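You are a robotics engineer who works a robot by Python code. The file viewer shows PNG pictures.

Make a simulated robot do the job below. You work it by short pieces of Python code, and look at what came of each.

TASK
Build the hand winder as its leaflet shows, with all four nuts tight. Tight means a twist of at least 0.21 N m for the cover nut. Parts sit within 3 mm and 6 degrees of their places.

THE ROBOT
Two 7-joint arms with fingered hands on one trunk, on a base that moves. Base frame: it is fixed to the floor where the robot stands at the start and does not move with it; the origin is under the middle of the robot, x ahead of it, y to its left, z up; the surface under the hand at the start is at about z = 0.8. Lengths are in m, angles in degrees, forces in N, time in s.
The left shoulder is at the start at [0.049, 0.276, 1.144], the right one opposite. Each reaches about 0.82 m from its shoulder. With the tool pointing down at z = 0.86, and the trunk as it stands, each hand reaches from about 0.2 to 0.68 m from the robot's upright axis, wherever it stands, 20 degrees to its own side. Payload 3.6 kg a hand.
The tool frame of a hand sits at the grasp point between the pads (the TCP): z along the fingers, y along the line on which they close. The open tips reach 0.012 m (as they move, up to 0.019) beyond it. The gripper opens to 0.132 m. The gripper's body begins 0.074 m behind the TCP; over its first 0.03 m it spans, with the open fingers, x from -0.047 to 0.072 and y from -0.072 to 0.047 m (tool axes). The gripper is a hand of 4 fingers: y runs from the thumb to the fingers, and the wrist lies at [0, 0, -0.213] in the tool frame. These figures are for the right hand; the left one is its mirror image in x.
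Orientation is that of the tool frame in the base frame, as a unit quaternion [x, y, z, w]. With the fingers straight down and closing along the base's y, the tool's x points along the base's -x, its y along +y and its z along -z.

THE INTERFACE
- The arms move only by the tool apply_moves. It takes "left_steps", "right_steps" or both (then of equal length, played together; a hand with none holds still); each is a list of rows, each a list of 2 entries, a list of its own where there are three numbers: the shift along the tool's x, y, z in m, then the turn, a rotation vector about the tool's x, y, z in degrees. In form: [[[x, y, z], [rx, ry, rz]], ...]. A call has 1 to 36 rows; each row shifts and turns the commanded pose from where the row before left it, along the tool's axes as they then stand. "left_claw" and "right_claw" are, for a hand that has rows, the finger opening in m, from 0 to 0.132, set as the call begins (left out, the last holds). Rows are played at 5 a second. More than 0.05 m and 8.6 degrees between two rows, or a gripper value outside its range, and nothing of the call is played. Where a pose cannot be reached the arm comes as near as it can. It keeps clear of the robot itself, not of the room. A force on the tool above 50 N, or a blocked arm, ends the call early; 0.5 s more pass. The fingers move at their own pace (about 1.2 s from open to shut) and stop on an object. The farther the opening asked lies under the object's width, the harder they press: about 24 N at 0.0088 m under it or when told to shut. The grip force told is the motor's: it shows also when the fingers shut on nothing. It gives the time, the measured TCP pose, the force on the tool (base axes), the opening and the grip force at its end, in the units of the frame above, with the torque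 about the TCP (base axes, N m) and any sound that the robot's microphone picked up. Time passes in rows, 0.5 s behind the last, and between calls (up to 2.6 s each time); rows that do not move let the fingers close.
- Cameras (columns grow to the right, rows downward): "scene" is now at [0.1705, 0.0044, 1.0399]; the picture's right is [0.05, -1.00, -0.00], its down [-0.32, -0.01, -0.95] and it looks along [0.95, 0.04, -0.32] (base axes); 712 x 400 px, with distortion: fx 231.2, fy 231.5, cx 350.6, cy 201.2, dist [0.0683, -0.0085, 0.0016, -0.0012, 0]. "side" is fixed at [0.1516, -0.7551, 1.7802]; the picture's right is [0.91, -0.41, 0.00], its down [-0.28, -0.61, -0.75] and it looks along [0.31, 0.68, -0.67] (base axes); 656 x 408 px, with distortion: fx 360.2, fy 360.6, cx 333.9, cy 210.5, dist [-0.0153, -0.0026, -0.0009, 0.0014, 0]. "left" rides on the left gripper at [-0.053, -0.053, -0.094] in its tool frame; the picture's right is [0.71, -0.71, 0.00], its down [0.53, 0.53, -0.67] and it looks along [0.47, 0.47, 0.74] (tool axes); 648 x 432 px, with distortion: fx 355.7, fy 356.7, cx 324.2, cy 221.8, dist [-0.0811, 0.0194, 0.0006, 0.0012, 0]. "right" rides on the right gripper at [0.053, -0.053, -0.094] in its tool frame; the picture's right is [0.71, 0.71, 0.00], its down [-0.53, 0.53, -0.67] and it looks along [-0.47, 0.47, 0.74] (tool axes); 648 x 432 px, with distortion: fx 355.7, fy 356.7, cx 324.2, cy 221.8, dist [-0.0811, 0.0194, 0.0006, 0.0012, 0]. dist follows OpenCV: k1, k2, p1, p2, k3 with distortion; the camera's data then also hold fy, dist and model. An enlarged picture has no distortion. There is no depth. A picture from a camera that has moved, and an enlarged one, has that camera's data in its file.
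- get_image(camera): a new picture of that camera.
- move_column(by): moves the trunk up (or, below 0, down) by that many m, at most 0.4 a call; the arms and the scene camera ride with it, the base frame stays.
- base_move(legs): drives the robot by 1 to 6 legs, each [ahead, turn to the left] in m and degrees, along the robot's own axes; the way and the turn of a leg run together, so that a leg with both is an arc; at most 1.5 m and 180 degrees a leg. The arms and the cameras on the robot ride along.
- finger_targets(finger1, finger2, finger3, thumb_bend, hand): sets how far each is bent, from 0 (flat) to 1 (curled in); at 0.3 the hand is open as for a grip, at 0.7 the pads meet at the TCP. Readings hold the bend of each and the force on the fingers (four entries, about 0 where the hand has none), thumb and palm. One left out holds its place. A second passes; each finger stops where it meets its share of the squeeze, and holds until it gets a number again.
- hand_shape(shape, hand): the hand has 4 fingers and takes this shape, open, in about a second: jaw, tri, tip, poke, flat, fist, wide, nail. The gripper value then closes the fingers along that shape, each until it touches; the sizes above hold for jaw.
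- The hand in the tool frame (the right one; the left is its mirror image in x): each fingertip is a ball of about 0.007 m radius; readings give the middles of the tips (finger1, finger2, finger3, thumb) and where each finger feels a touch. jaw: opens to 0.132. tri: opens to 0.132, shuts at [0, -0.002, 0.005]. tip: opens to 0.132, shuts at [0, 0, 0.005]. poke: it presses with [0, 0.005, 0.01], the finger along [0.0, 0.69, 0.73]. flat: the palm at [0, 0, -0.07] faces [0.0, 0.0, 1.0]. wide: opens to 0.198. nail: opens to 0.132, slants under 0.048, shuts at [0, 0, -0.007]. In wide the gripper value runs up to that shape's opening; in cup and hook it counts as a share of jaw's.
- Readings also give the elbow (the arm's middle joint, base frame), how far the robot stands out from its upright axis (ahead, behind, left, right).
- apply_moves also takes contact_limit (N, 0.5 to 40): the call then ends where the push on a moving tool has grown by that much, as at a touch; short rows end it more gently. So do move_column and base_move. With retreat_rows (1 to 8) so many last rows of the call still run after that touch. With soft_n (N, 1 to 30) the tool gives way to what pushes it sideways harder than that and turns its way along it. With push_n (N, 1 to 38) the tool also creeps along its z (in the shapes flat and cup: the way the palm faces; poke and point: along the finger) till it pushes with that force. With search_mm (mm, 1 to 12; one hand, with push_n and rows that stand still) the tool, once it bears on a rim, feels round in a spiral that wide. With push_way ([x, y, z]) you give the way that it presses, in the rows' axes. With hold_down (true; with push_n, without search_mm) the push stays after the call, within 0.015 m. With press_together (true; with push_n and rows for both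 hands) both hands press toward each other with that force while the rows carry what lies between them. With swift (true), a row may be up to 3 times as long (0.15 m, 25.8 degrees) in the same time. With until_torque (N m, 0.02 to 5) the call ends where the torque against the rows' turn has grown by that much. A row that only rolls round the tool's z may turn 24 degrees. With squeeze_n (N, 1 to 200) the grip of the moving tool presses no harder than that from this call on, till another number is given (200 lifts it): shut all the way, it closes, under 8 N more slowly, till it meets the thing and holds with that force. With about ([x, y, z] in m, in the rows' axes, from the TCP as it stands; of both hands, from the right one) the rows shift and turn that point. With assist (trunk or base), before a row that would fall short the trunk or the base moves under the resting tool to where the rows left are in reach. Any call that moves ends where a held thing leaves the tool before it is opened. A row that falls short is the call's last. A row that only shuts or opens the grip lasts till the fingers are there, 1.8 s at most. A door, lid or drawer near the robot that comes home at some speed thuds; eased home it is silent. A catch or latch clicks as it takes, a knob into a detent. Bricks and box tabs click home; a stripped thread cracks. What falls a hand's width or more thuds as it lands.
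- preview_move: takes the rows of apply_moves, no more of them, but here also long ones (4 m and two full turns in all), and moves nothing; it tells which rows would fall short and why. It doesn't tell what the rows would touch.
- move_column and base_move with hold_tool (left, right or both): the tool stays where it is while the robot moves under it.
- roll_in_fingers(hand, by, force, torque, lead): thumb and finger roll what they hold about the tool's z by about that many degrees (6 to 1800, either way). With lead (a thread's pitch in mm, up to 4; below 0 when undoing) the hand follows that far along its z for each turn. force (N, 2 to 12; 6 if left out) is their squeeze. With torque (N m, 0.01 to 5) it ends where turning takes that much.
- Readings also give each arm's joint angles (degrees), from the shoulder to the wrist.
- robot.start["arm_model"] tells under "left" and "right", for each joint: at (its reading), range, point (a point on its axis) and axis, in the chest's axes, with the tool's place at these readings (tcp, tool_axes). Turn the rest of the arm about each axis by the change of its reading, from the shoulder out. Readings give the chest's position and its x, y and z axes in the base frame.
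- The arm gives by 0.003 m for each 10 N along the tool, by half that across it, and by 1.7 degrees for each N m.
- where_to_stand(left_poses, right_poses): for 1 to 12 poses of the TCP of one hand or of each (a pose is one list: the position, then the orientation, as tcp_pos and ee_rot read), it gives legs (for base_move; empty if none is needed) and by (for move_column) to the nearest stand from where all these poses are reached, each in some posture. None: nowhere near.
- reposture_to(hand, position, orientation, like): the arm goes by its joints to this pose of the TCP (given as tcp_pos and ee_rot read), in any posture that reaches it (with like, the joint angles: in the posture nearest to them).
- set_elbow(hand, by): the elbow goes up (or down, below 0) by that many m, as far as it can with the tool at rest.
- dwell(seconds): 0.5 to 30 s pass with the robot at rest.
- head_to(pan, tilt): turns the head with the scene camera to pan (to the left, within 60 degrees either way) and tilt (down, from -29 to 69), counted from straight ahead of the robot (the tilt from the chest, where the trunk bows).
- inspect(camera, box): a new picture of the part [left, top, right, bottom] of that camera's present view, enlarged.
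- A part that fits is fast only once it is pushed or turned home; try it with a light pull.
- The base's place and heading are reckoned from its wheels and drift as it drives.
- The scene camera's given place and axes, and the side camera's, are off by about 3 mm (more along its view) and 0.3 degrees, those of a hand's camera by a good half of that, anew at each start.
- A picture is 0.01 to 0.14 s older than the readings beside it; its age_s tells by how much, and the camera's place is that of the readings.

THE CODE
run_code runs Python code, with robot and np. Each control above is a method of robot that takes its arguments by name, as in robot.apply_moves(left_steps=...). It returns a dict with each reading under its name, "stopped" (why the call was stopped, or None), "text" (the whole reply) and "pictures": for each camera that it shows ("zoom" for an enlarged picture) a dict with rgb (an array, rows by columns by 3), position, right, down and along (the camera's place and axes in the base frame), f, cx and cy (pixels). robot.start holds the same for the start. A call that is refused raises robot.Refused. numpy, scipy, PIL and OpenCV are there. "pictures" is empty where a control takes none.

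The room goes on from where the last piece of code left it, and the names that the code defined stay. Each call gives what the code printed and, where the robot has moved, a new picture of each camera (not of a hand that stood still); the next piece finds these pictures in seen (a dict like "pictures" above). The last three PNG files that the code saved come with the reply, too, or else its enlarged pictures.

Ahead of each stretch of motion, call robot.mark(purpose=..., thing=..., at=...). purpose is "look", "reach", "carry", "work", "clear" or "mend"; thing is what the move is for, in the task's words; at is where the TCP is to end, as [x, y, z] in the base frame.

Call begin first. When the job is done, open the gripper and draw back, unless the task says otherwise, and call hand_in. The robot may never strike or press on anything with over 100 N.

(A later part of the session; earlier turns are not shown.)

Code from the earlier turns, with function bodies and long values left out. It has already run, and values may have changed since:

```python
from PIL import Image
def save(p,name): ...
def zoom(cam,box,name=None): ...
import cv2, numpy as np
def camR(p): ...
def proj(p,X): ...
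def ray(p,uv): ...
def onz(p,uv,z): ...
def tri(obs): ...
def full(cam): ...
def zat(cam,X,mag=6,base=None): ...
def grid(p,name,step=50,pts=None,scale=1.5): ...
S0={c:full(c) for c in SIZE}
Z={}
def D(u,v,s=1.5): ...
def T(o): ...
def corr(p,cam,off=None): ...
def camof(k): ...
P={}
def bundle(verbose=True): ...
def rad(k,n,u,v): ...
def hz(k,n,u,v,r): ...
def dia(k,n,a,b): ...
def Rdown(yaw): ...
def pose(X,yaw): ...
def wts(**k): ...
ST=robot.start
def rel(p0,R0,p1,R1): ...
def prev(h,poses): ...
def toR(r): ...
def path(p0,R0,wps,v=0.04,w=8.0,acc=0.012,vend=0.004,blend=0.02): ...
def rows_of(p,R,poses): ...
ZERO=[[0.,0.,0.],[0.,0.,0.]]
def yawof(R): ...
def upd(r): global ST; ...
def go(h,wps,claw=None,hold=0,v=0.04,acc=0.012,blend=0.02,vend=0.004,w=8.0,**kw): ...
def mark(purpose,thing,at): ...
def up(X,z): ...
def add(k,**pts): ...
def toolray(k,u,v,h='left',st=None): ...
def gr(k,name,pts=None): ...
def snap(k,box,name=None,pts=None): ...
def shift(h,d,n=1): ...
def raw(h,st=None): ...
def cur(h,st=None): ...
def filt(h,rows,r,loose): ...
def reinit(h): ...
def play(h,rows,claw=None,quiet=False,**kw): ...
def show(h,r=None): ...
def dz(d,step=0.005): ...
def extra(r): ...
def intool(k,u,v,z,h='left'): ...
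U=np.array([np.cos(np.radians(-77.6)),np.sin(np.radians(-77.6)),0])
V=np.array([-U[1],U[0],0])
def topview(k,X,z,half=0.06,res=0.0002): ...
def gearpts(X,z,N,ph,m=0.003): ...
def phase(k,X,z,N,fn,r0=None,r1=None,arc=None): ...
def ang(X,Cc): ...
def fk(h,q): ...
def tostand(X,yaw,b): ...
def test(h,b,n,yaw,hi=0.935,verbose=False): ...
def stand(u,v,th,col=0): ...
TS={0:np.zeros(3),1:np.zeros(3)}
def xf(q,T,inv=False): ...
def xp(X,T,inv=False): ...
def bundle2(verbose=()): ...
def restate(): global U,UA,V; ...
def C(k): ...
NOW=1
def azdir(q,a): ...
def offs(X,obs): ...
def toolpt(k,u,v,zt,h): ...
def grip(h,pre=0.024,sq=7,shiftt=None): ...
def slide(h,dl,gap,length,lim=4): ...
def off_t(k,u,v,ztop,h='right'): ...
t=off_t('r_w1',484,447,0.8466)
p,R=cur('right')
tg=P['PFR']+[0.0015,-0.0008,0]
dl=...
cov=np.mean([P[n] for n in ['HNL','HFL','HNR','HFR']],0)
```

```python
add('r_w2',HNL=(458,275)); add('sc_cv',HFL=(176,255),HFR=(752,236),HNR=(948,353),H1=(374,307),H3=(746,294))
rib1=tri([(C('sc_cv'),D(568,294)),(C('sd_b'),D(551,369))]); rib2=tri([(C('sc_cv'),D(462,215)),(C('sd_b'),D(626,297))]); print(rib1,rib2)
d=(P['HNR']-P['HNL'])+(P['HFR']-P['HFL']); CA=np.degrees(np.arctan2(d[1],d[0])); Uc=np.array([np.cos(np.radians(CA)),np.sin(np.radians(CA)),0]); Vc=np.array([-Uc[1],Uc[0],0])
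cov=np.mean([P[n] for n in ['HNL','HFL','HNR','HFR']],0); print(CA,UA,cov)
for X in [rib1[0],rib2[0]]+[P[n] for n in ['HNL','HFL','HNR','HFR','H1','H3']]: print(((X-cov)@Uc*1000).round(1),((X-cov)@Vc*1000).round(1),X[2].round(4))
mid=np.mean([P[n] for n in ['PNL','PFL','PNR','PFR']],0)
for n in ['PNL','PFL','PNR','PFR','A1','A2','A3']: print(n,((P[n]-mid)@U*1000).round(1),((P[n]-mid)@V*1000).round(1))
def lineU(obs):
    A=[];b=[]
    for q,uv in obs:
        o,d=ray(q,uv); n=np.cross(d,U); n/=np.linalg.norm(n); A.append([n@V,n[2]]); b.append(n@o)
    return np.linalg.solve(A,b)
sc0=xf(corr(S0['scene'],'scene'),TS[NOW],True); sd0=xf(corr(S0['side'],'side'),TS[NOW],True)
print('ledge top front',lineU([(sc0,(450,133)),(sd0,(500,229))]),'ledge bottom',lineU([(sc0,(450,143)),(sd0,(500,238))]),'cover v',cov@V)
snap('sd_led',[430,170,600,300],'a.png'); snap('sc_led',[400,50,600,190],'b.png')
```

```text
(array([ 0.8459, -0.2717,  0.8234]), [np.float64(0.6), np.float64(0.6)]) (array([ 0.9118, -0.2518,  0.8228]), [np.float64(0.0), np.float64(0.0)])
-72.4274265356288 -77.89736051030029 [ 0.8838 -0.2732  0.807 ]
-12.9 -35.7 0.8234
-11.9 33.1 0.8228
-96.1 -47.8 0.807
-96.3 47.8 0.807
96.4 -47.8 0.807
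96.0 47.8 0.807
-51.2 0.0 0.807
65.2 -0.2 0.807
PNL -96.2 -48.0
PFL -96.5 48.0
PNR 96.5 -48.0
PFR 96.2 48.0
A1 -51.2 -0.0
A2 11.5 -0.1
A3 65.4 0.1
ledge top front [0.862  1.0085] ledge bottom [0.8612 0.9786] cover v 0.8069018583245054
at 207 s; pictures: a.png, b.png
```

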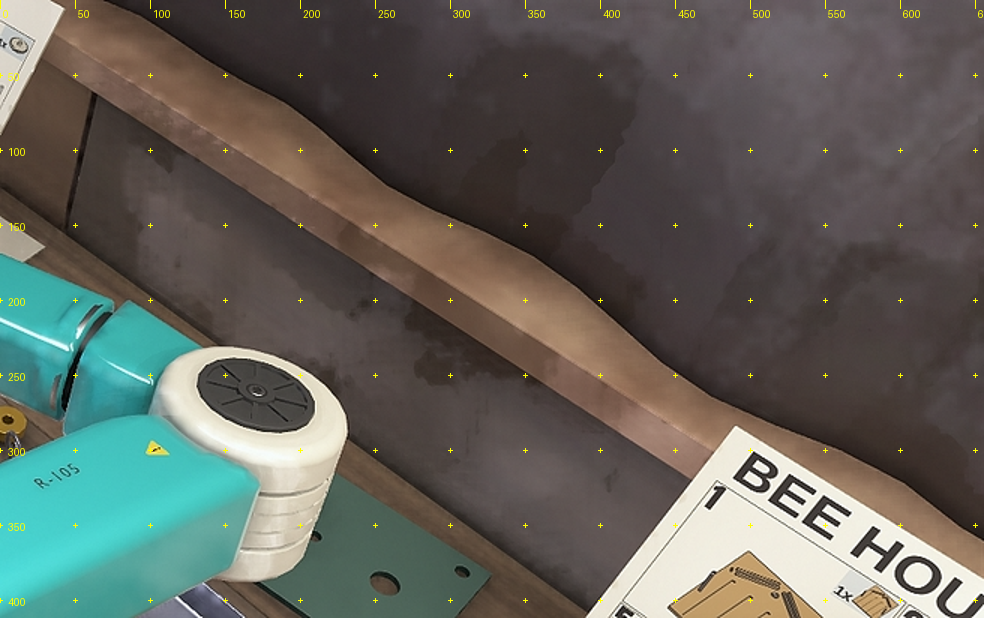

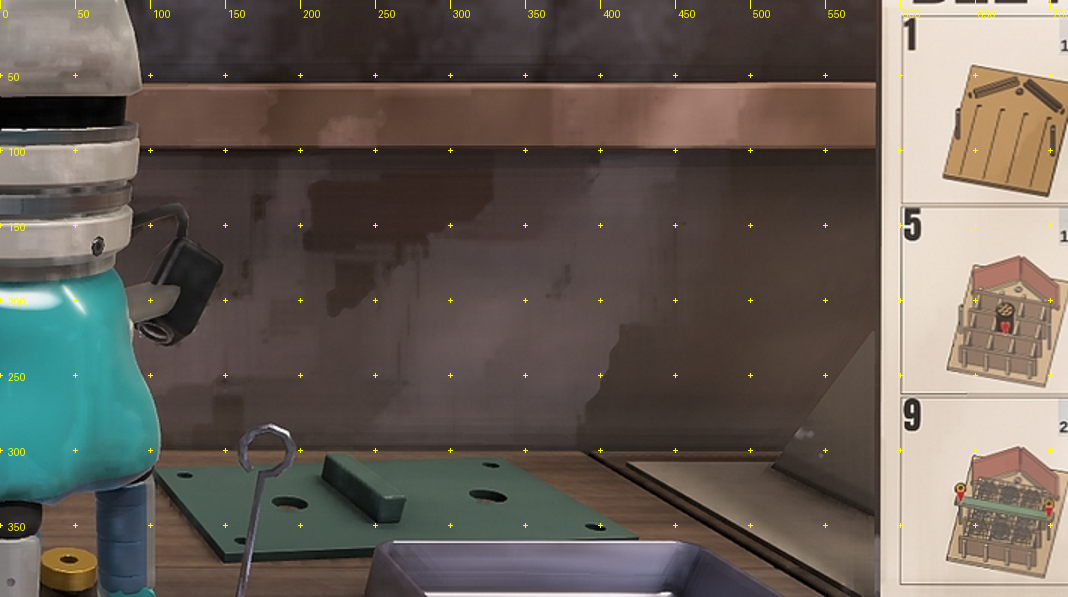

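```python
print('top',lineU([(C('sc_led'),D(600,84)),(C('sd_led'),D(400,255))]),lineU([(C('sc_led'),D(600,84)),(C('sd_led'),D(600,385))]))
print('bot',lineU([(C('sc_led'),D(600,148)),(C('sd_led'),D(400,288))]),lineU([(C('sc_led'),D(600,148)),(C('sd_led'),D(600,412))]))
print('table back',onz(C('sd_led'),D(150,298),0.8005)@V,onz(C('sd_led'),D(550,582),0.8005)@V)
for k in ['sd_led']:
    pts=[v*V+u*U+[0,0,z] for v,z in [(0.88,1.0)] for u in np.linspace(0.1,0.6,20)]
im=Image.fromarray(Z['sd_led']['rgb']).resize((984,612),Image.BICUBIC).crop((300,150,700,450)).resize((1000,750),Image.BICUBIC); im.save('a.png')
# camera housing in the tool frame
for u,v in [(222,266),(190,238),(178,344),(185,207)]:
    o,d=toolray('sc_led',u,v,'right',ST); n=np.array([1,1,0])/2**.5; print(o+d*(-(o@n)/(d@n)))
```

```text
top [0.869  1.0113] [0.8667 1.0113]
bot [0.8761 0.981 ] [0.8808 0.9807]
table back 0.9049717061256988 0.9098965586921973
[ 0.0779 -0.0779 -0.111 ]
[ 0.0617 -0.0617 -0.1218]
[ 0.0625 -0.0625 -0.0904]
[ 0.0579 -0.0579 -0.1308]
at 207 s; pictures: a.png
```

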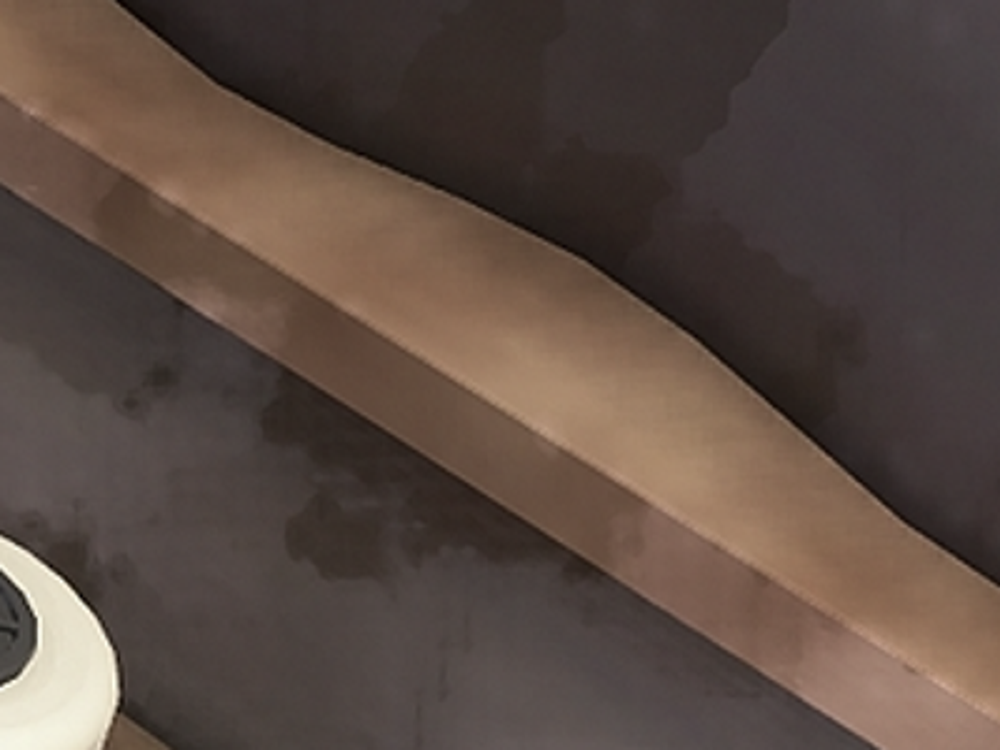

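```python
snap('sc_wr',[270,0,500,170],'a.png')
Z['sd_wr']=zat('side',cur('right')[0]+[0,0,0.17],6); gr('sd_wr','b.png')
RIB=cov-0.0120*Uc; print(RIB,RIB@V)
print(prev('right',[(up(cur('right')[0],.935),104.6),(up(0.33*U+0.62*V,.935),196),(up(RIB,.88),287.6),(up(RIB,.82),287.6),(up(RIB-0.03*V,.95),287.6),(up(0.33*U+0.62*V,.95),285),(up(mid-0.012*U,.95),282.1),(up(mid-0.012*U,.88),282.1)]))
```

```text
[ 0.8802 -0.2617  0.807 ] 0.8057579774757478
every row is in reach
right fingertips at the last pose, as now bent (base frame): [[0.488, 0.009, 0.875], [0.502, -0.001, 0.875], [0.493, -0.015, 0.875], [0.478, -0.006, 0.875]]
at 207 s; pictures: scene, side, a.png, b.png
```

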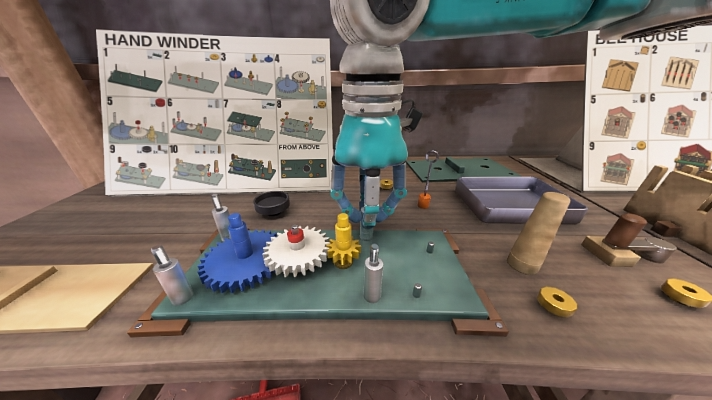

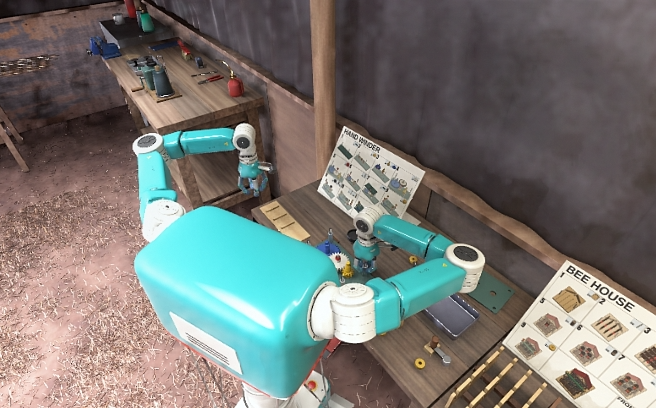

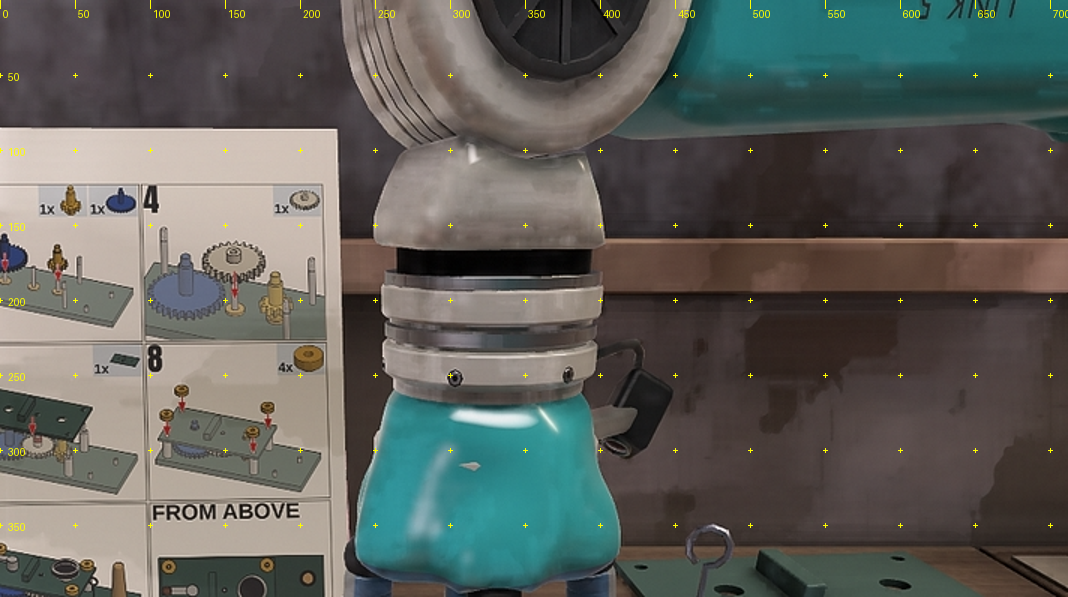

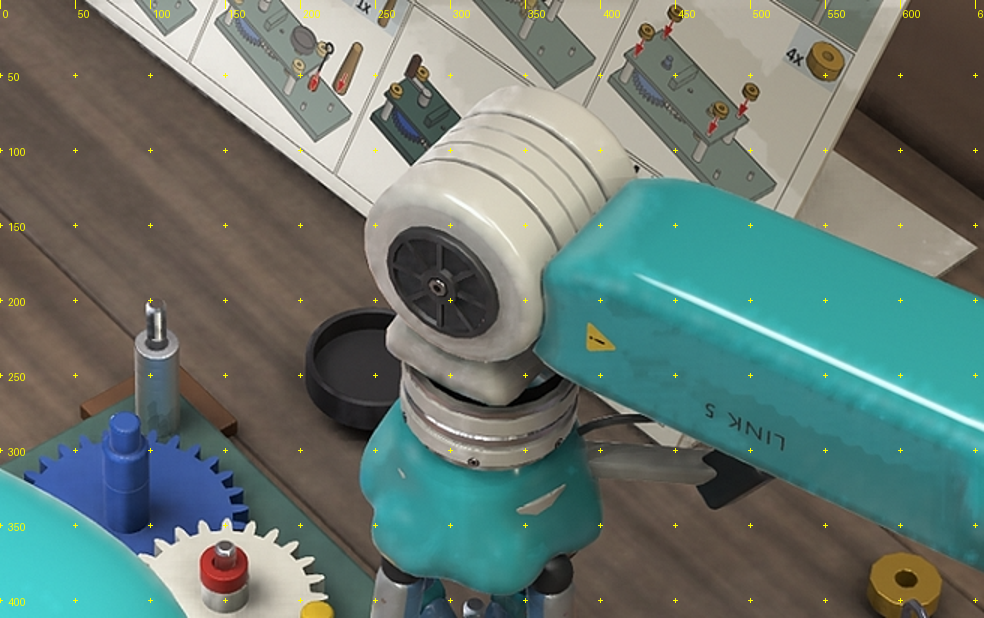

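```python
p,R=cur('right')
mark('clear','spacer',up(p,0.91))
r=play('right',[ZERO]*2,claw=0.031,quiet=True)
r=go('right',[(up(p,0.915),R)],quiet=True,vend=0.01)
mark('reach','cover',up(RIB,0.82))
YC=CA+360
tg=RIB+[0.0015,-0.0005,0]
r=go('right',[(up(0.30*U+0.60*V,0.945),190),(up(tg-0.03*V,0.91),YC-20),(up(tg,0.85),YC)],claw=0.092,blend=0.03,v=0.035,acc=0.012,w=8.4)
snap('r_x1',[120,20,530,330],'a.png',[P[n] for n in ['HNL','HFL','HNR','HFR','H1','H3']]+[up(RIB,.823)]); Z['sc_x1']=zat('scene',up(cov,.83),5); gr('sc_x1','b.png')
```

```text
right t 214.9 read [ 0.8819 -0.2617  0.8488] est [ 0.8818 -0.2619  0.8493] yaw -72.4 zax [-0.0004  0.0028] F [0.8, -0.1, 0.0] M [-0.01, -0.02, -0.02] w 0.0896 grip 0.1 stopped: None
   tips [[0.0522, -0.0001, 0.0048], [0.0001, 0.0521, 0.0059], [-0.0518, -0.0001, 0.0069], [0.0004, -0.0528, 0.0051]] ff [0.0, 0.1, 0.0, 0.0, 0.0, 0.0] q [64.8, 65.0, -64.5, 63.4, -91.1, 82.2, -150.0]
at 215 s; pictures: scene, right, side, a.png, b.png
```

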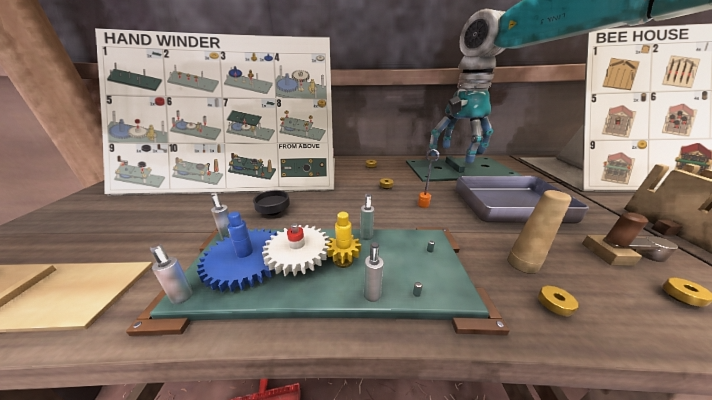

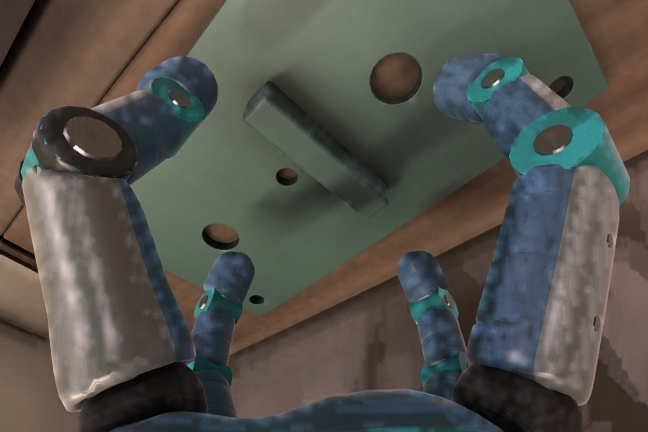

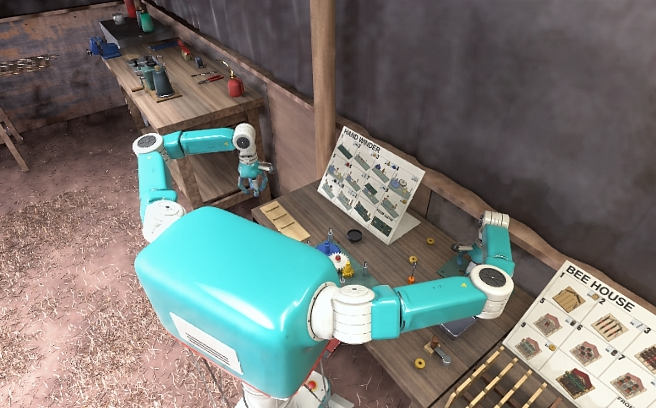

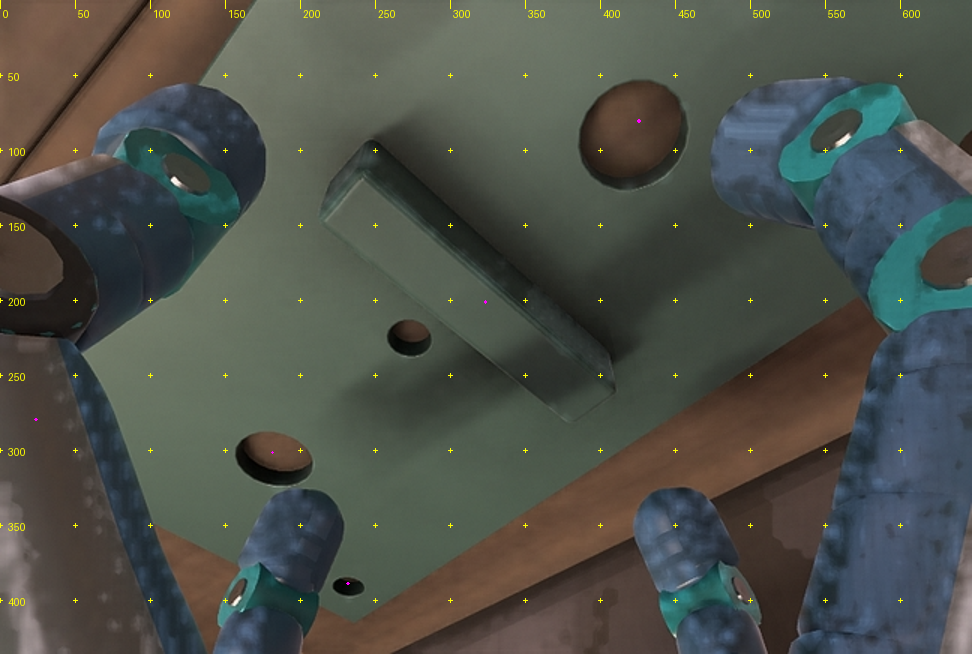

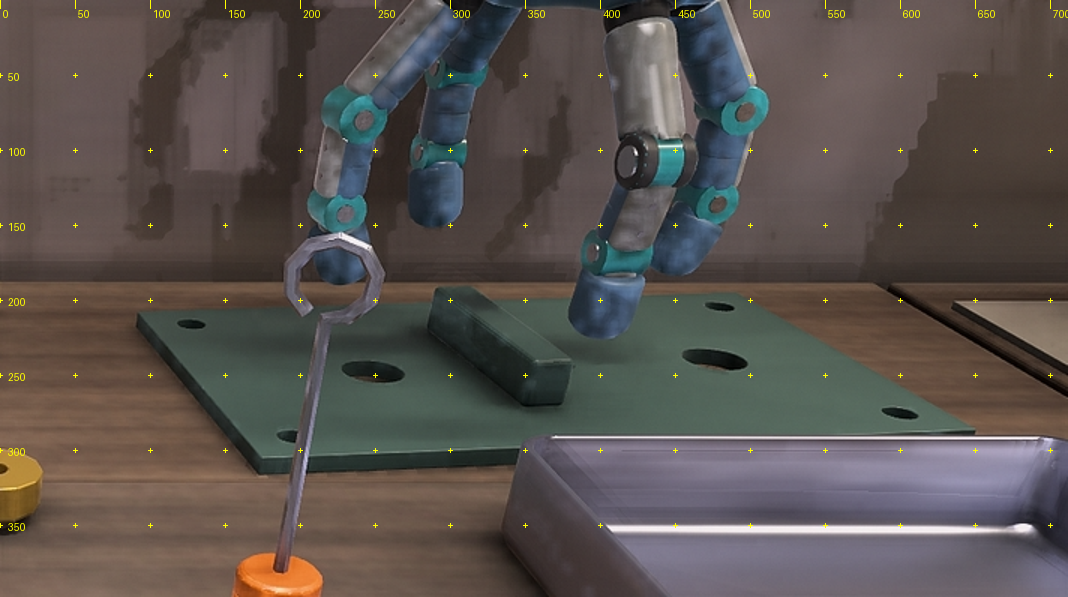

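```python
cs=np.array([off_t('r_x1',u,v,0.823) for u,v in [(321,216),(365,178),(614,390),(571,423)]]); print(cs*1000,cs.mean(0)*1000)
hs=np.array([off_t('r_x1',u,v,0.807) for u,v in [(633,135),(409,338),(274,458),(348,586)]]); print(hs*1000)
```

```text
[[ -7.6789 -33.6304  26.2615]
 [  3.0503 -32.4423  26.2615]
 [  4.0233  33.2379  26.2615]
 [ -8.3973  33.8821  26.2615]] [-2.2506  0.2618 26.2615]
[[  37.3265    0.0917   42.2615]
 [ -25.6462    0.4166   42.2615]
 [ -78.9094    0.2127   42.2615]
 [-109.8317   48.0604   42.2615]]
at 215 s; pictures: none, as the robot has not moved
```

```python
p,R=cur('right')
tg=p+R.apply([-0.0023,0.0002,0]); tg[2]=0.8215
r=go('right',[(tg,R)],claw=0.078,v=0.012,acc=0.004,vend=0.002)
r=play('right',[ZERO]*6,claw=0.0,squeeze_n=15)
snap('r_x2',[120,20,530,330],'a.png'); Z['sc_x2']=zat('scene',up(cov,.83),5); gr('sc_x2','b.png')
```

```text
right t 216.4 read [ 0.8822 -0.2639  0.8219] est [ 0.8825 -0.264   0.8217] yaw -72.5 zax [0.0012 0.0016] F [0.2, 0.5, -0.5] M [0.03, -0.01, 0.01] w 0.0777 grip 0.0 stopped: None
   tips [[0.0459, -0.0001, 0.0048], [0.0004, 0.0442, 0.005], [-0.0462, -0.0005, 0.0049], [0.0003, -0.0463, 0.0048]] ff [0.0, 0.1, 0.1, 0.0, 0.1, 0.0] q [62.6, 63.4, -65.1, 61.7, -91.9, 79.4, -150.7]
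right t 218.5 read [ 0.8823 -0.2638  0.8222] est [ 0.8825 -0.2639  0.8218] yaw -72.4 zax [0.0012 0.0016] F [0.4, 0.0, 0.2] M [-0.01, -0.01, 0.0] w 0.0537 grip 0.1 stopped: None
   tips [[0.0205, -0.0003, 0.0059], [0.0001, 0.042, 0.0048], [-0.0194, -0.0001, 0.0063], [0.0, -0.0415, 0.0046]] ff [0.1, 0.6, 0.0, 0.0, 0.2, 0.0] q [62.7, 63.4, -65.1, 61.8, -91.8, 79.4, -150.7]
at 218 s; pictures: scene, right, side, a.png, b.png
```

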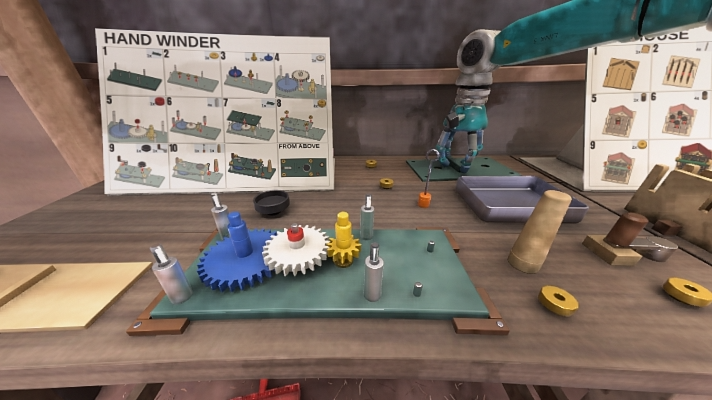

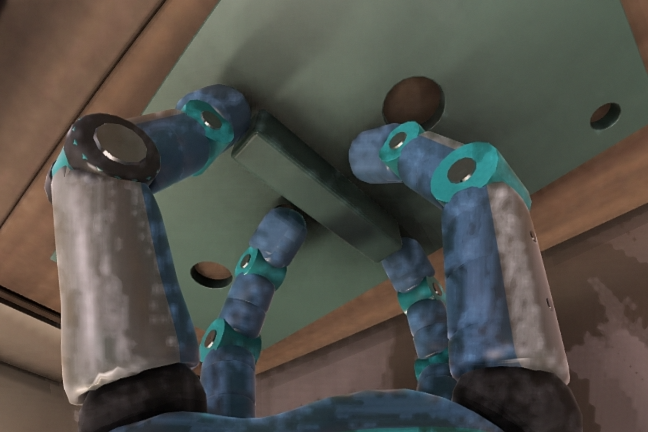

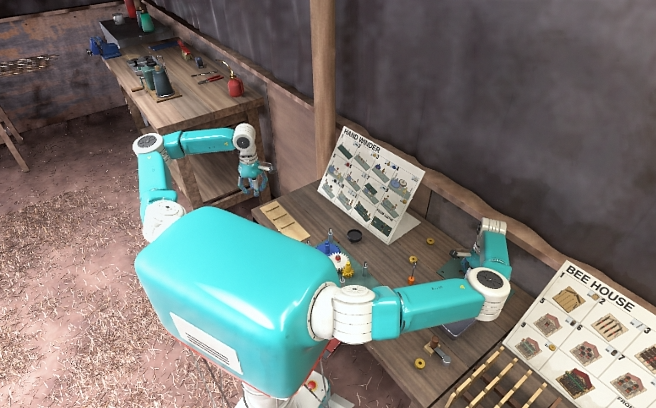

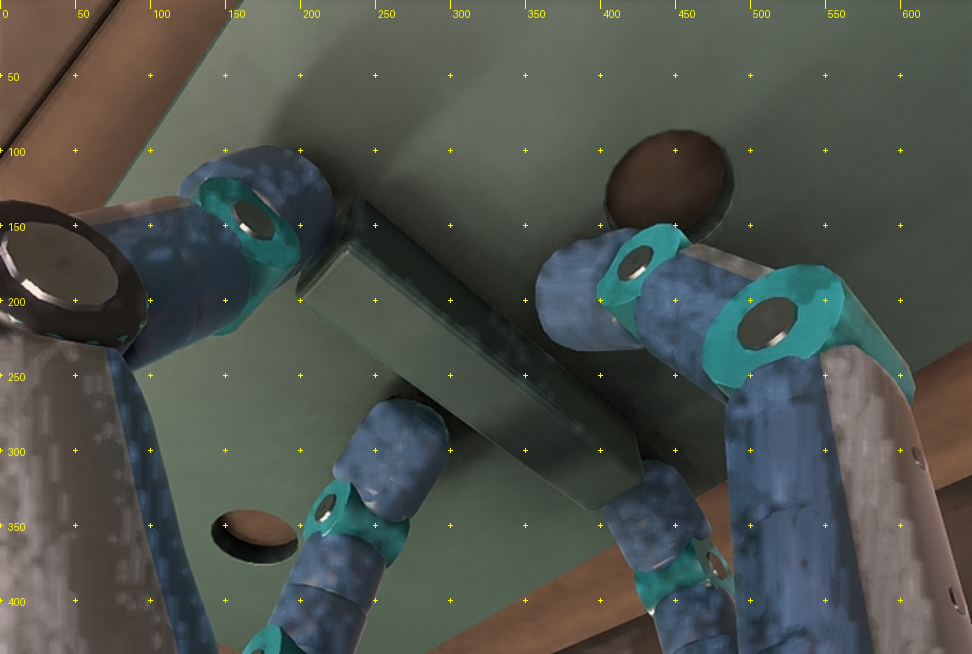

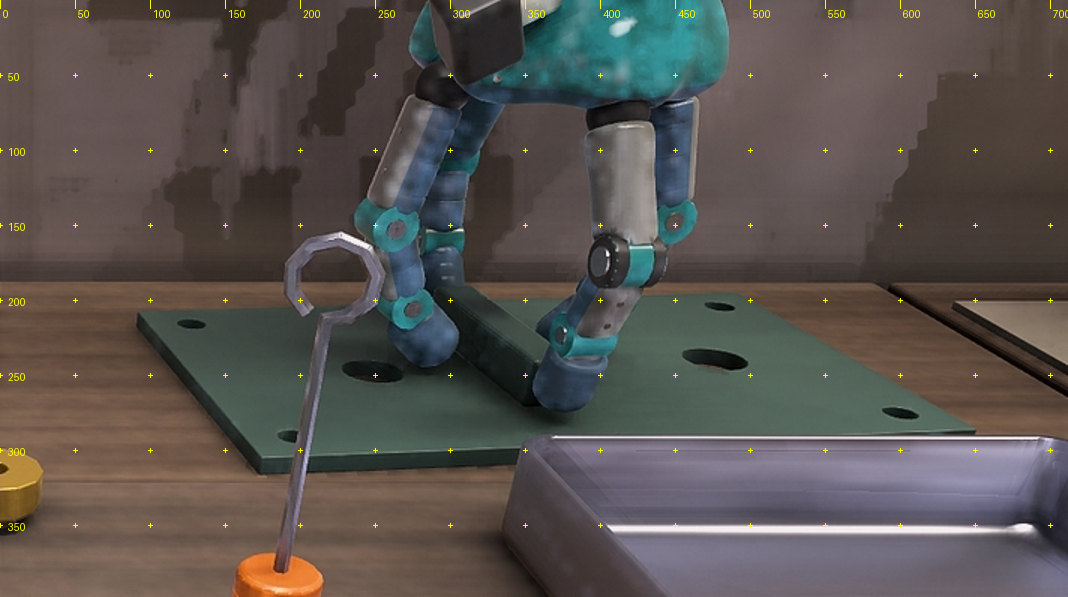

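```python
import inspect as _i
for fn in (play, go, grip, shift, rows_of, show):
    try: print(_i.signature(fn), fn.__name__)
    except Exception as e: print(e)
r=play('right',[ZERO]*4,claw=0,squeeze_n=15)
print(r['text'])
```

```text
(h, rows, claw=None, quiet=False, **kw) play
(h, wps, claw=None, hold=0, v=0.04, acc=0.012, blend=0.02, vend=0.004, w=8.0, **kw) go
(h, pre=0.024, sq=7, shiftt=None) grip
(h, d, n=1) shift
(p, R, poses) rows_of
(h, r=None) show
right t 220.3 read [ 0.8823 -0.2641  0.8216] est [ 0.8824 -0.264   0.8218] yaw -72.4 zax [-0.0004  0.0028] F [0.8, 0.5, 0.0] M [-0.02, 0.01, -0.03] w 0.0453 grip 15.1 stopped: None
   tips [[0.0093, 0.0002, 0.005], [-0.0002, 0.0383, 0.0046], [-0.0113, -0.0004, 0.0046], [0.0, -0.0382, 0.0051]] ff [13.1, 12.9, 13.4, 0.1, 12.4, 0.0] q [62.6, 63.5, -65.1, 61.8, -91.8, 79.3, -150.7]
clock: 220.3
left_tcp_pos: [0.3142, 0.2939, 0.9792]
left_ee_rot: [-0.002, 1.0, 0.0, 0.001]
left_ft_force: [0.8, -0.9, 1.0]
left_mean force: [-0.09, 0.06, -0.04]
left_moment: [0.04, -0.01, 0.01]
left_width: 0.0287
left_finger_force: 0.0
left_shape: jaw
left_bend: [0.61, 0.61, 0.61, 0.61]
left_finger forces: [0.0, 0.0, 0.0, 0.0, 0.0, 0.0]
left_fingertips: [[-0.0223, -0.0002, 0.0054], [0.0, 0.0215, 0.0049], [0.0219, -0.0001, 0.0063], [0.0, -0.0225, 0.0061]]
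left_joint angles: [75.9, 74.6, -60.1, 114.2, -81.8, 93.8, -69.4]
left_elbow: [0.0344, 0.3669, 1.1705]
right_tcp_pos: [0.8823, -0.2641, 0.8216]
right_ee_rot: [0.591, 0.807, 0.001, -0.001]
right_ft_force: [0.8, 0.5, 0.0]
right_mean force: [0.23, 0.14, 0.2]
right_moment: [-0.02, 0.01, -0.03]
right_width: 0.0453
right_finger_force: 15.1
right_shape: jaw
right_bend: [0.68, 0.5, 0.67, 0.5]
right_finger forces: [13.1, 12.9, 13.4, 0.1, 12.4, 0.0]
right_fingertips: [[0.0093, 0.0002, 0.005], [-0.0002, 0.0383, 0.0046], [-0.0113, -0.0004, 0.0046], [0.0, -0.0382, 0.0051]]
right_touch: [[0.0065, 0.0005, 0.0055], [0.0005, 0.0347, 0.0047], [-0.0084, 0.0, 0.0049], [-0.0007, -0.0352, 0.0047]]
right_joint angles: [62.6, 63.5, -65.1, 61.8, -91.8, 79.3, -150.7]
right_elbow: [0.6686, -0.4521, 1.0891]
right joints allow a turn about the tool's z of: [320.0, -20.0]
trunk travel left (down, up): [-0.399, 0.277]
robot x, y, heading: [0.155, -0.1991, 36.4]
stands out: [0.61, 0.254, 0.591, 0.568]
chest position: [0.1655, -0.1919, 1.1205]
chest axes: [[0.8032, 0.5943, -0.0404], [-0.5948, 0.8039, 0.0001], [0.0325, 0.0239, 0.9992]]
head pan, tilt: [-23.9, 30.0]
at 220 s; pictures: scene, right, side
```

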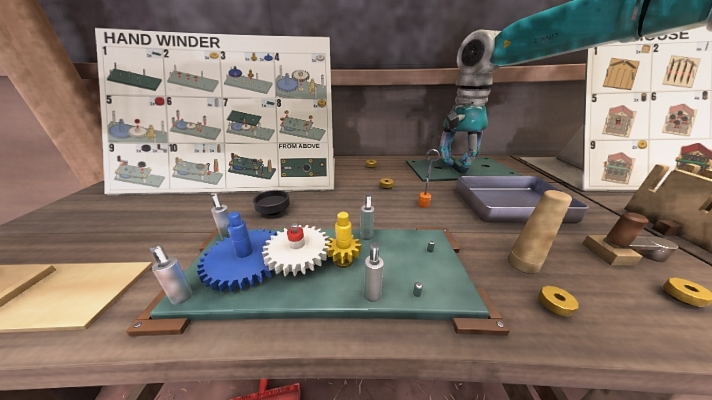

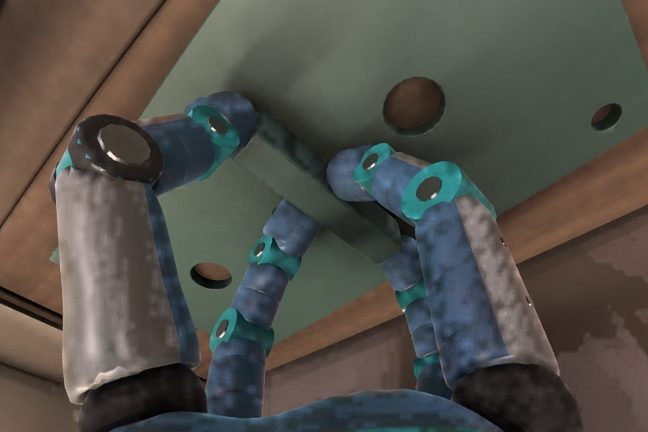

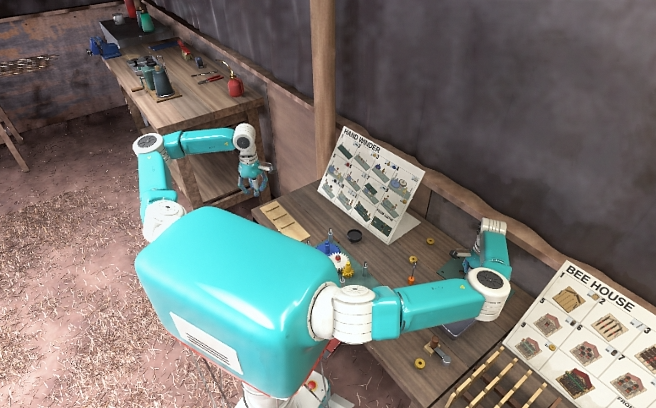

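```python
print(RIB,YC,mid,U,V,UA,CA)
print({k:np.round(v,4).tolist() for k,v in P.items()})
print(cur('right'))
```

```text
[ 0.8802 -0.2617  0.807 ] 287.5725734643712 [ 0.4933 -0.0151  0.8808] [ 0.2097 -0.9778  0.    ] [0.9778 0.2097 0.    ] -77.89736051030029 -72.4274265356288
{'PNL': [0.4261, 0.0689, 0.8808], 'PFL': [0.52, 0.0893, 0.8808], 'A1': [0.4825, 0.035, 0.8482], 'A2': [0.4956, -0.0263, 0.8685], 'A3': [0.5071, -0.079, 0.8483], 'PNR': [0.4666, -0.1195, 0.8808], 'PFR': [0.5603, -0.0991, 0.8808], 'K1': [0.4785, -0.165, 0.8286], 'K2': [0.5499, -0.1832, 0.8285], 'W1': [0.4072, 0.2439, 0.8185], 'W2': [0.3951, 0.3042, 0.8185], 'W3': [0.3881, 0.344, 0.8105], 'RED': [0.4194, 0.181, 0.8145], 'GW': [0.5413, 0.263, 0.8338], 'GB': [0.5257, 0.37, 0.8638], 'GY': [0.5293, 0.174, 0.8638], 'BC': [0.3896, 0.1376, 0.8057], 'S1': [0.5953, -0.0073, 0.8466], 'S2': [0.6557, -0.0281, 0.8466], 'S3': [0.7854, -0.0801, 0.8467], 'S4': [0.8319, -0.1356, 0.8467], 'N1': [0.8545, -0.0632, 0.8162], 'N2': [0.7476, -0.1107, 0.8161], 'N3': [0.5085, -0.302, 0.8161], 'N4': [0.5532, -0.4315, 0.8162], 'HNL': [0.8093, -0.1959, 0.807], 'HFL': [0.9003, -0.167, 0.807], 'HNR': [0.8674, -0.3795, 0.807], 'HFR': [0.9584, -0.3503, 0.807], 'H1': [0.8684, -0.2243, 0.807], 'H3': [0.9033, -0.3354, 0.807], 'CONE': [0.5676, -0.2973, 0.8996], 'CRK': [0.6134, -0.407, 0.8598], 'CRH': [0.6233, -0.4552, 0.8228], 'GUI': [0.6897, -0.1838, 0.8233], 'RNR': [0.468, -0.2398, 0.8091], 'RFR': [0.6084, -0.2097, 0.8091], 'RNL': [0.3973, 0.0891, 0.8091]}
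(array([ 0.8824, -0.264 ,  0.8218]), Rotation.from_matrix(array([[-0.3016,  0.9534,  0.0003],
                            [ 0.9534,  0.3016,  0.0014],
                            [ 0.0013,  0.0007, -1.    ]])))
at 220 s; pictures: none, as the robot has not moved
```

```python
p0,_=cur('right')
tgt=up(mid-0.012*U,0.922)+np.array([0.0013,-0.0007,0])
mark('carry','cover',up(tgt,0.885))
r=go('right',[(up(p0,0.845),287.6),(up(RIB-0.03*V,0.95),287.6),(up(0.33*U+0.62*V,0.95),285),(up(tgt,0.945),282.1),(tgt,282.1)],v=0.035,acc=0.008,blend=0.03,hold=1)
print(r['right_fingertips'],r['right_finger forces'])
```

```text
>> stopped in row 7 (right hand): the held thing left the tool; the commanded pose is now the measured one
right t 221.9 read [ 0.8604 -0.2669  0.9198] est [ 0.8604 -0.2669  0.9198] yaw -72.3 zax [0.0028 0.0004] F [-1.0, -0.9, 0.3] M [0.01, 0.03, 0.02] w 0.0198 grip 0.0 stopped: stopped in row 7 (right hand): the held thing left the tool; the commanded pose is now the measured one
   tips [[0.0055, 0.0006, 0.0063], [-0.0003, 0.022, 0.0058], [-0.0065, -0.0001, 0.0065], [0.0006, -0.0245, 0.0053]] ff [0.1, 0.1, 0.0, 0.0, 0.1, 0.1] q [68.5, 72.3, -62.0, 74.1, -88.6, 89.0, -144.7]
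[[0.0055, 0.0006, 0.0063], [-0.0003, 0.022, 0.0058], [-0.0065, -0.0001, 0.0065], [0.0006, -0.0245, 0.0053]] [0.1, 0.1, 0.0, 0.0, 0.1, 0.1]
at 222 s; pictures: scene, right, side
```

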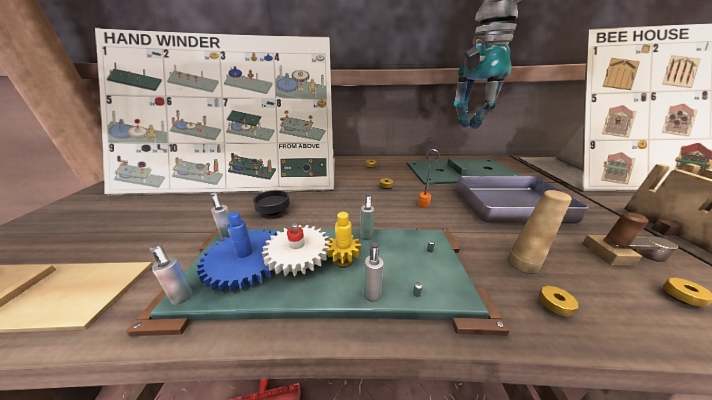

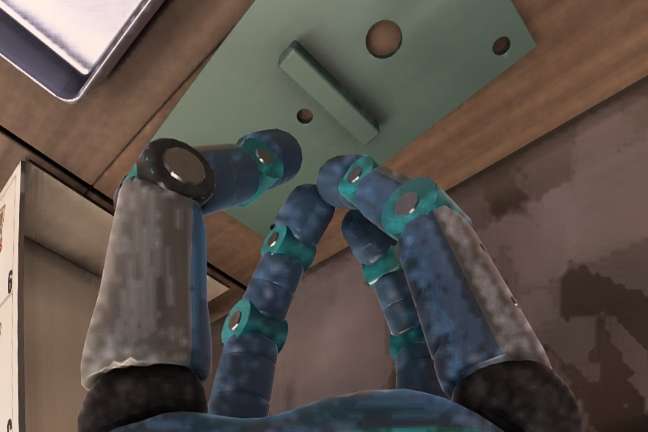

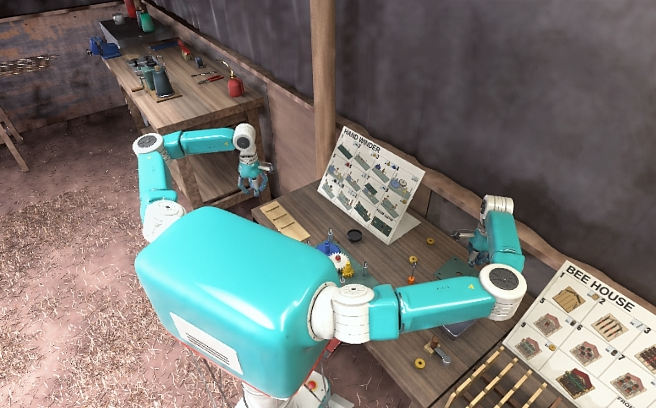

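```python
print(r['text'][:1500])
reinit('right')
snap('r_cv5',[220,0,460,160],'a.png',pts=None)
snap('r_cv5f',[0,0,648,432])
snap('sc_cv5',[400,135,540,214],'b.png',pts=None)
ribpts=[up(RIB+a*0.00625*Uc+b*0.034*Vc,z) for a in(-1,1) for b in (-1,1) for z in (0.807,0.823)]
print([np.round(proj(C('r_cv5'),X)*1.5).tolist() for X in ribpts])
print([np.round(proj(C('sc_cv5'),X)*1.5).tolist() for X in ribpts])
```

```text
clock: 221.9
left_tcp_pos: [0.3139, 0.2939, 0.979]
left_ee_rot: [-0.002, 1.0, 0.0, 0.001]
left_ft_force: [-0.5, 0.1, -0.3]
left_moment: [0.01, 0.04, 0.0]
left_width: 0.0287
left_finger_force: 0.1
left_shape: jaw
left_bend: [0.61, 0.61, 0.61, 0.61]
left_finger forces: [0.1, 0.0, 0.1, 0.1, 0.0, 0.1]
left_fingertips: [[-0.0223, -0.0002, 0.0054], [0.0, 0.0215, 0.0049], [0.0219, -0.0001, 0.0063], [0.0, -0.0225, 0.0061]]
left_joint angles: [75.9, 74.6, -60.1, 114.2, -81.8, 93.8, -69.4]
left_elbow: [0.0344, 0.3669, 1.1705]
right_tcp_pos: [0.8604, -0.2669, 0.9198]
right_ee_rot: [0.59, 0.807, 0.001, 0.001]
right_ft_force: [-1.0, -0.9, 0.3]
right_moment: [0.01, 0.03, 0.02]
right_width: 0.0198
right_finger_force: 0.0
right_shape: jaw
right_bend: [0.7, 0.61, 0.7, 0.59]
right_finger forces: [0.1, 0.1, 0.0, 0.0, 0.1, 0.1]
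right_fingertips: [[0.0055, 0.0006, 0.0063], [-0.0003, 0.022, 0.0058], [-0.0065, -0.0001, 0.0065], [0.0006, -0.0245, 0.0053]]
right_joint angles: [68.5, 72.3, -62.0, 74.1, -88.6, 89.0, -144.7]
right_elbow: [0.6646, -0.4798, 1.139]
right joints allow a turn about the tool's z of: [310.0, -20.0]
trunk travel left (down, up): [-0.397, 0.278]
robot x, y, heading: [0.155, -0.1991, 36.4]
stands out: [0.58, 0.254, 0.591, 0.59]
chest position: [0.1653, -0.1918, 1.1205]
chest axes: [[0.8032, 0.5943, -0.0402], [-0.5948, 0.8039, -0.0001], [0.0323, 0.024, 0.9992]]
head pan, tilt: [-23.9, 30.0]
stopped in row 7 (right hand): the held thing left the tool; the commanded pose is now the 
[[389.0, 243.0], [387.0, 282.0], [690.0, 555.0], [706.0, 605.0], [328.0, 309.0], [323.0, 351.0], [630.0, 603.0], [642.0, 655.0]]
[[458.0, 285.0], [470.0, 236.0], [362.0, 207.0], [372.0, 162.0], [497.0, 284.0], [510.0, 235.0], [397.0, 206.0], [407.0, 160.0]]
at 223 s; pictures: a.png, b.png
```

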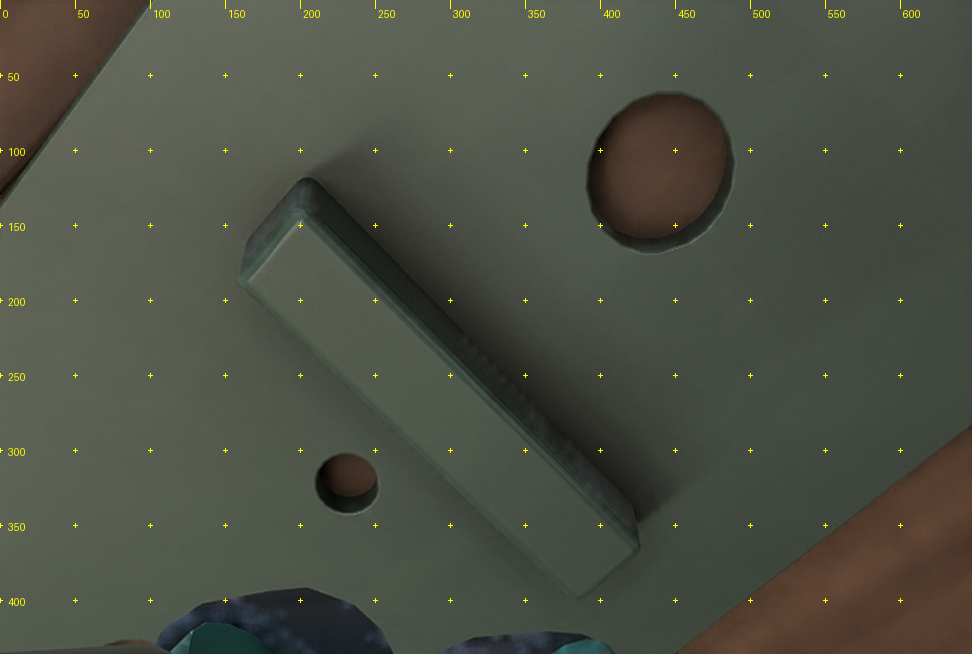

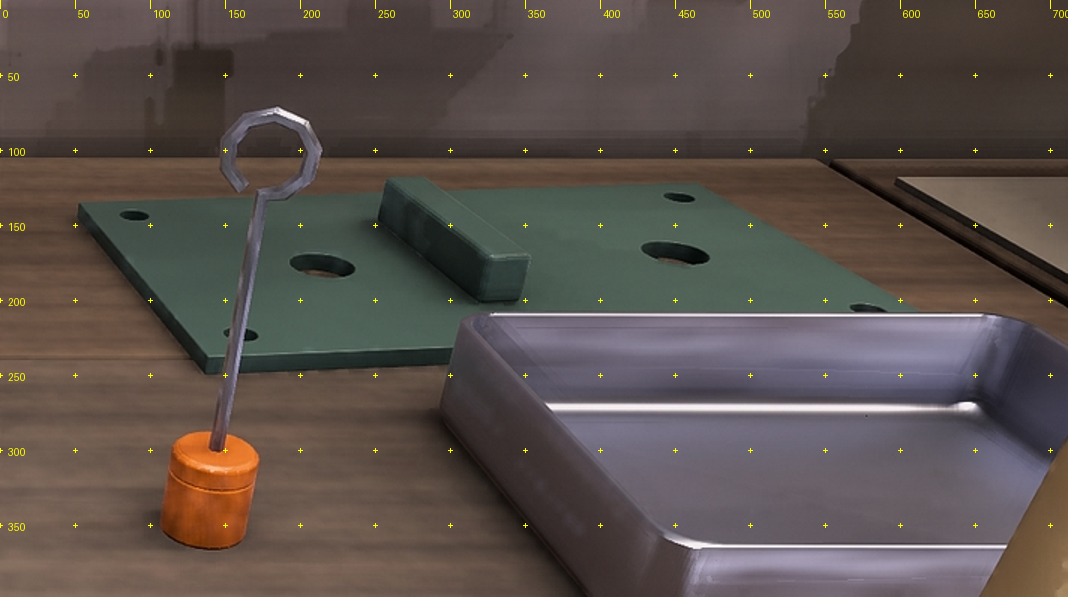

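```python
snap('r_cv5b',[440,0,600,106],'a.png')
obs_sc={'HFL':(134,215),'H1':(322,265),'H3':(675,253),'HFR':(679,197),'HNL':(240,334)}
for k,(u,v) in obs_sc.items():
    X=onz(C('sc_cv5'),D(u,v),0.807); print(k,np.round(X,4),'shift uv mm',np.round([(X-P[k])@Uc*1e3,(X-P[k])@Vc*1e3],1))
for k,(u,v) in {'H1':(660,172),'C':(346,483)}.items():
    X=onz(C('r_cv5'),D(u,v),0.807); print(k,np.round(X,4))
print(P['H1'],cov,Uc,Vc)
# rib corners
for nm,(u,v) in {'a':(302,220),'b':(250,281),'c':(636,546),'d':(581,596)}.items():
    for z in (0.819,0.823,0.827): 
        X=onz(C('r_cv5'),D(u,v),z); print(nm,z,np.round([(X-RIB)@Uc*1e3,(X-RIB)@Vc*1e3],1),end=' | ')
    print()
for nm,a,b in (('near-left',(302,220),(484,256)),('near-right',(250,281),(527,254)),('far-left',(636,546),(388,179)),('far-right',(581,596),(422,178))):
    print(nm,tri([(C('r_cv5'),D(*a)),(C('sc_cv5'),D(*b))]))
```

```text
HFL [ 0.8863 -0.1696  0.807 ] shift uv mm [ -1.7 -14.1]
H1 [ 0.8542 -0.2269  0.807 ] shift uv mm [ -1.9 -14.3]
H3 [ 0.8889 -0.3381  0.807 ] shift uv mm [ -1.8 -14.5]
HFR [ 0.9445 -0.3533  0.807 ] shift uv mm [ -1.3 -14.2]
HNL [ 0.7947 -0.1983  0.807 ] shift uv mm [ -2.1 -14.6]
H1 [ 0.8549 -0.2293  0.807 ]
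C [ 0.8738 -0.2889  0.807 ]
[ 0.8684 -0.2243  0.807 ] [ 0.8838 -0.2732  0.807 ] [ 0.3019 -0.9533  0.    ] [0.9533 0.3019 0.    ]
a 0.819 [ -3.1 -46.4] | a 0.823 [ -4.2 -47. ] | a 0.827 [ -5.2 -47.6] | 
b 0.819 [  7.4 -46.3] | b 0.823 [  6.2 -46.9] | b 0.827 [  4.9 -47.5] | 
c 0.819 [-4.1 20.5] | c 0.823 [-5.1 18.5] | c 0.827 [-6.1 16.5] | 
d 0.819 [ 7.4 21.1] | d 0.823 [ 6.2 19.1] | d 0.827 [ 4.9 17.1] | 
near-left (array([ 0.8348, -0.2703,  0.8215]), [np.float64(1.9), np.float64(1.9)])
near-right (array([ 0.8377, -0.2814,  0.822 ]), [np.float64(0.7), np.float64(0.7)])
far-left (array([ 0.8972, -0.2503,  0.8219]), [np.float64(1.1), np.float64(1.1)])
far-right (array([ 0.9011, -0.2612,  0.8218]), [np.float64(0.9), np.float64(0.9)])
at 223 s; pictures: a.png
```

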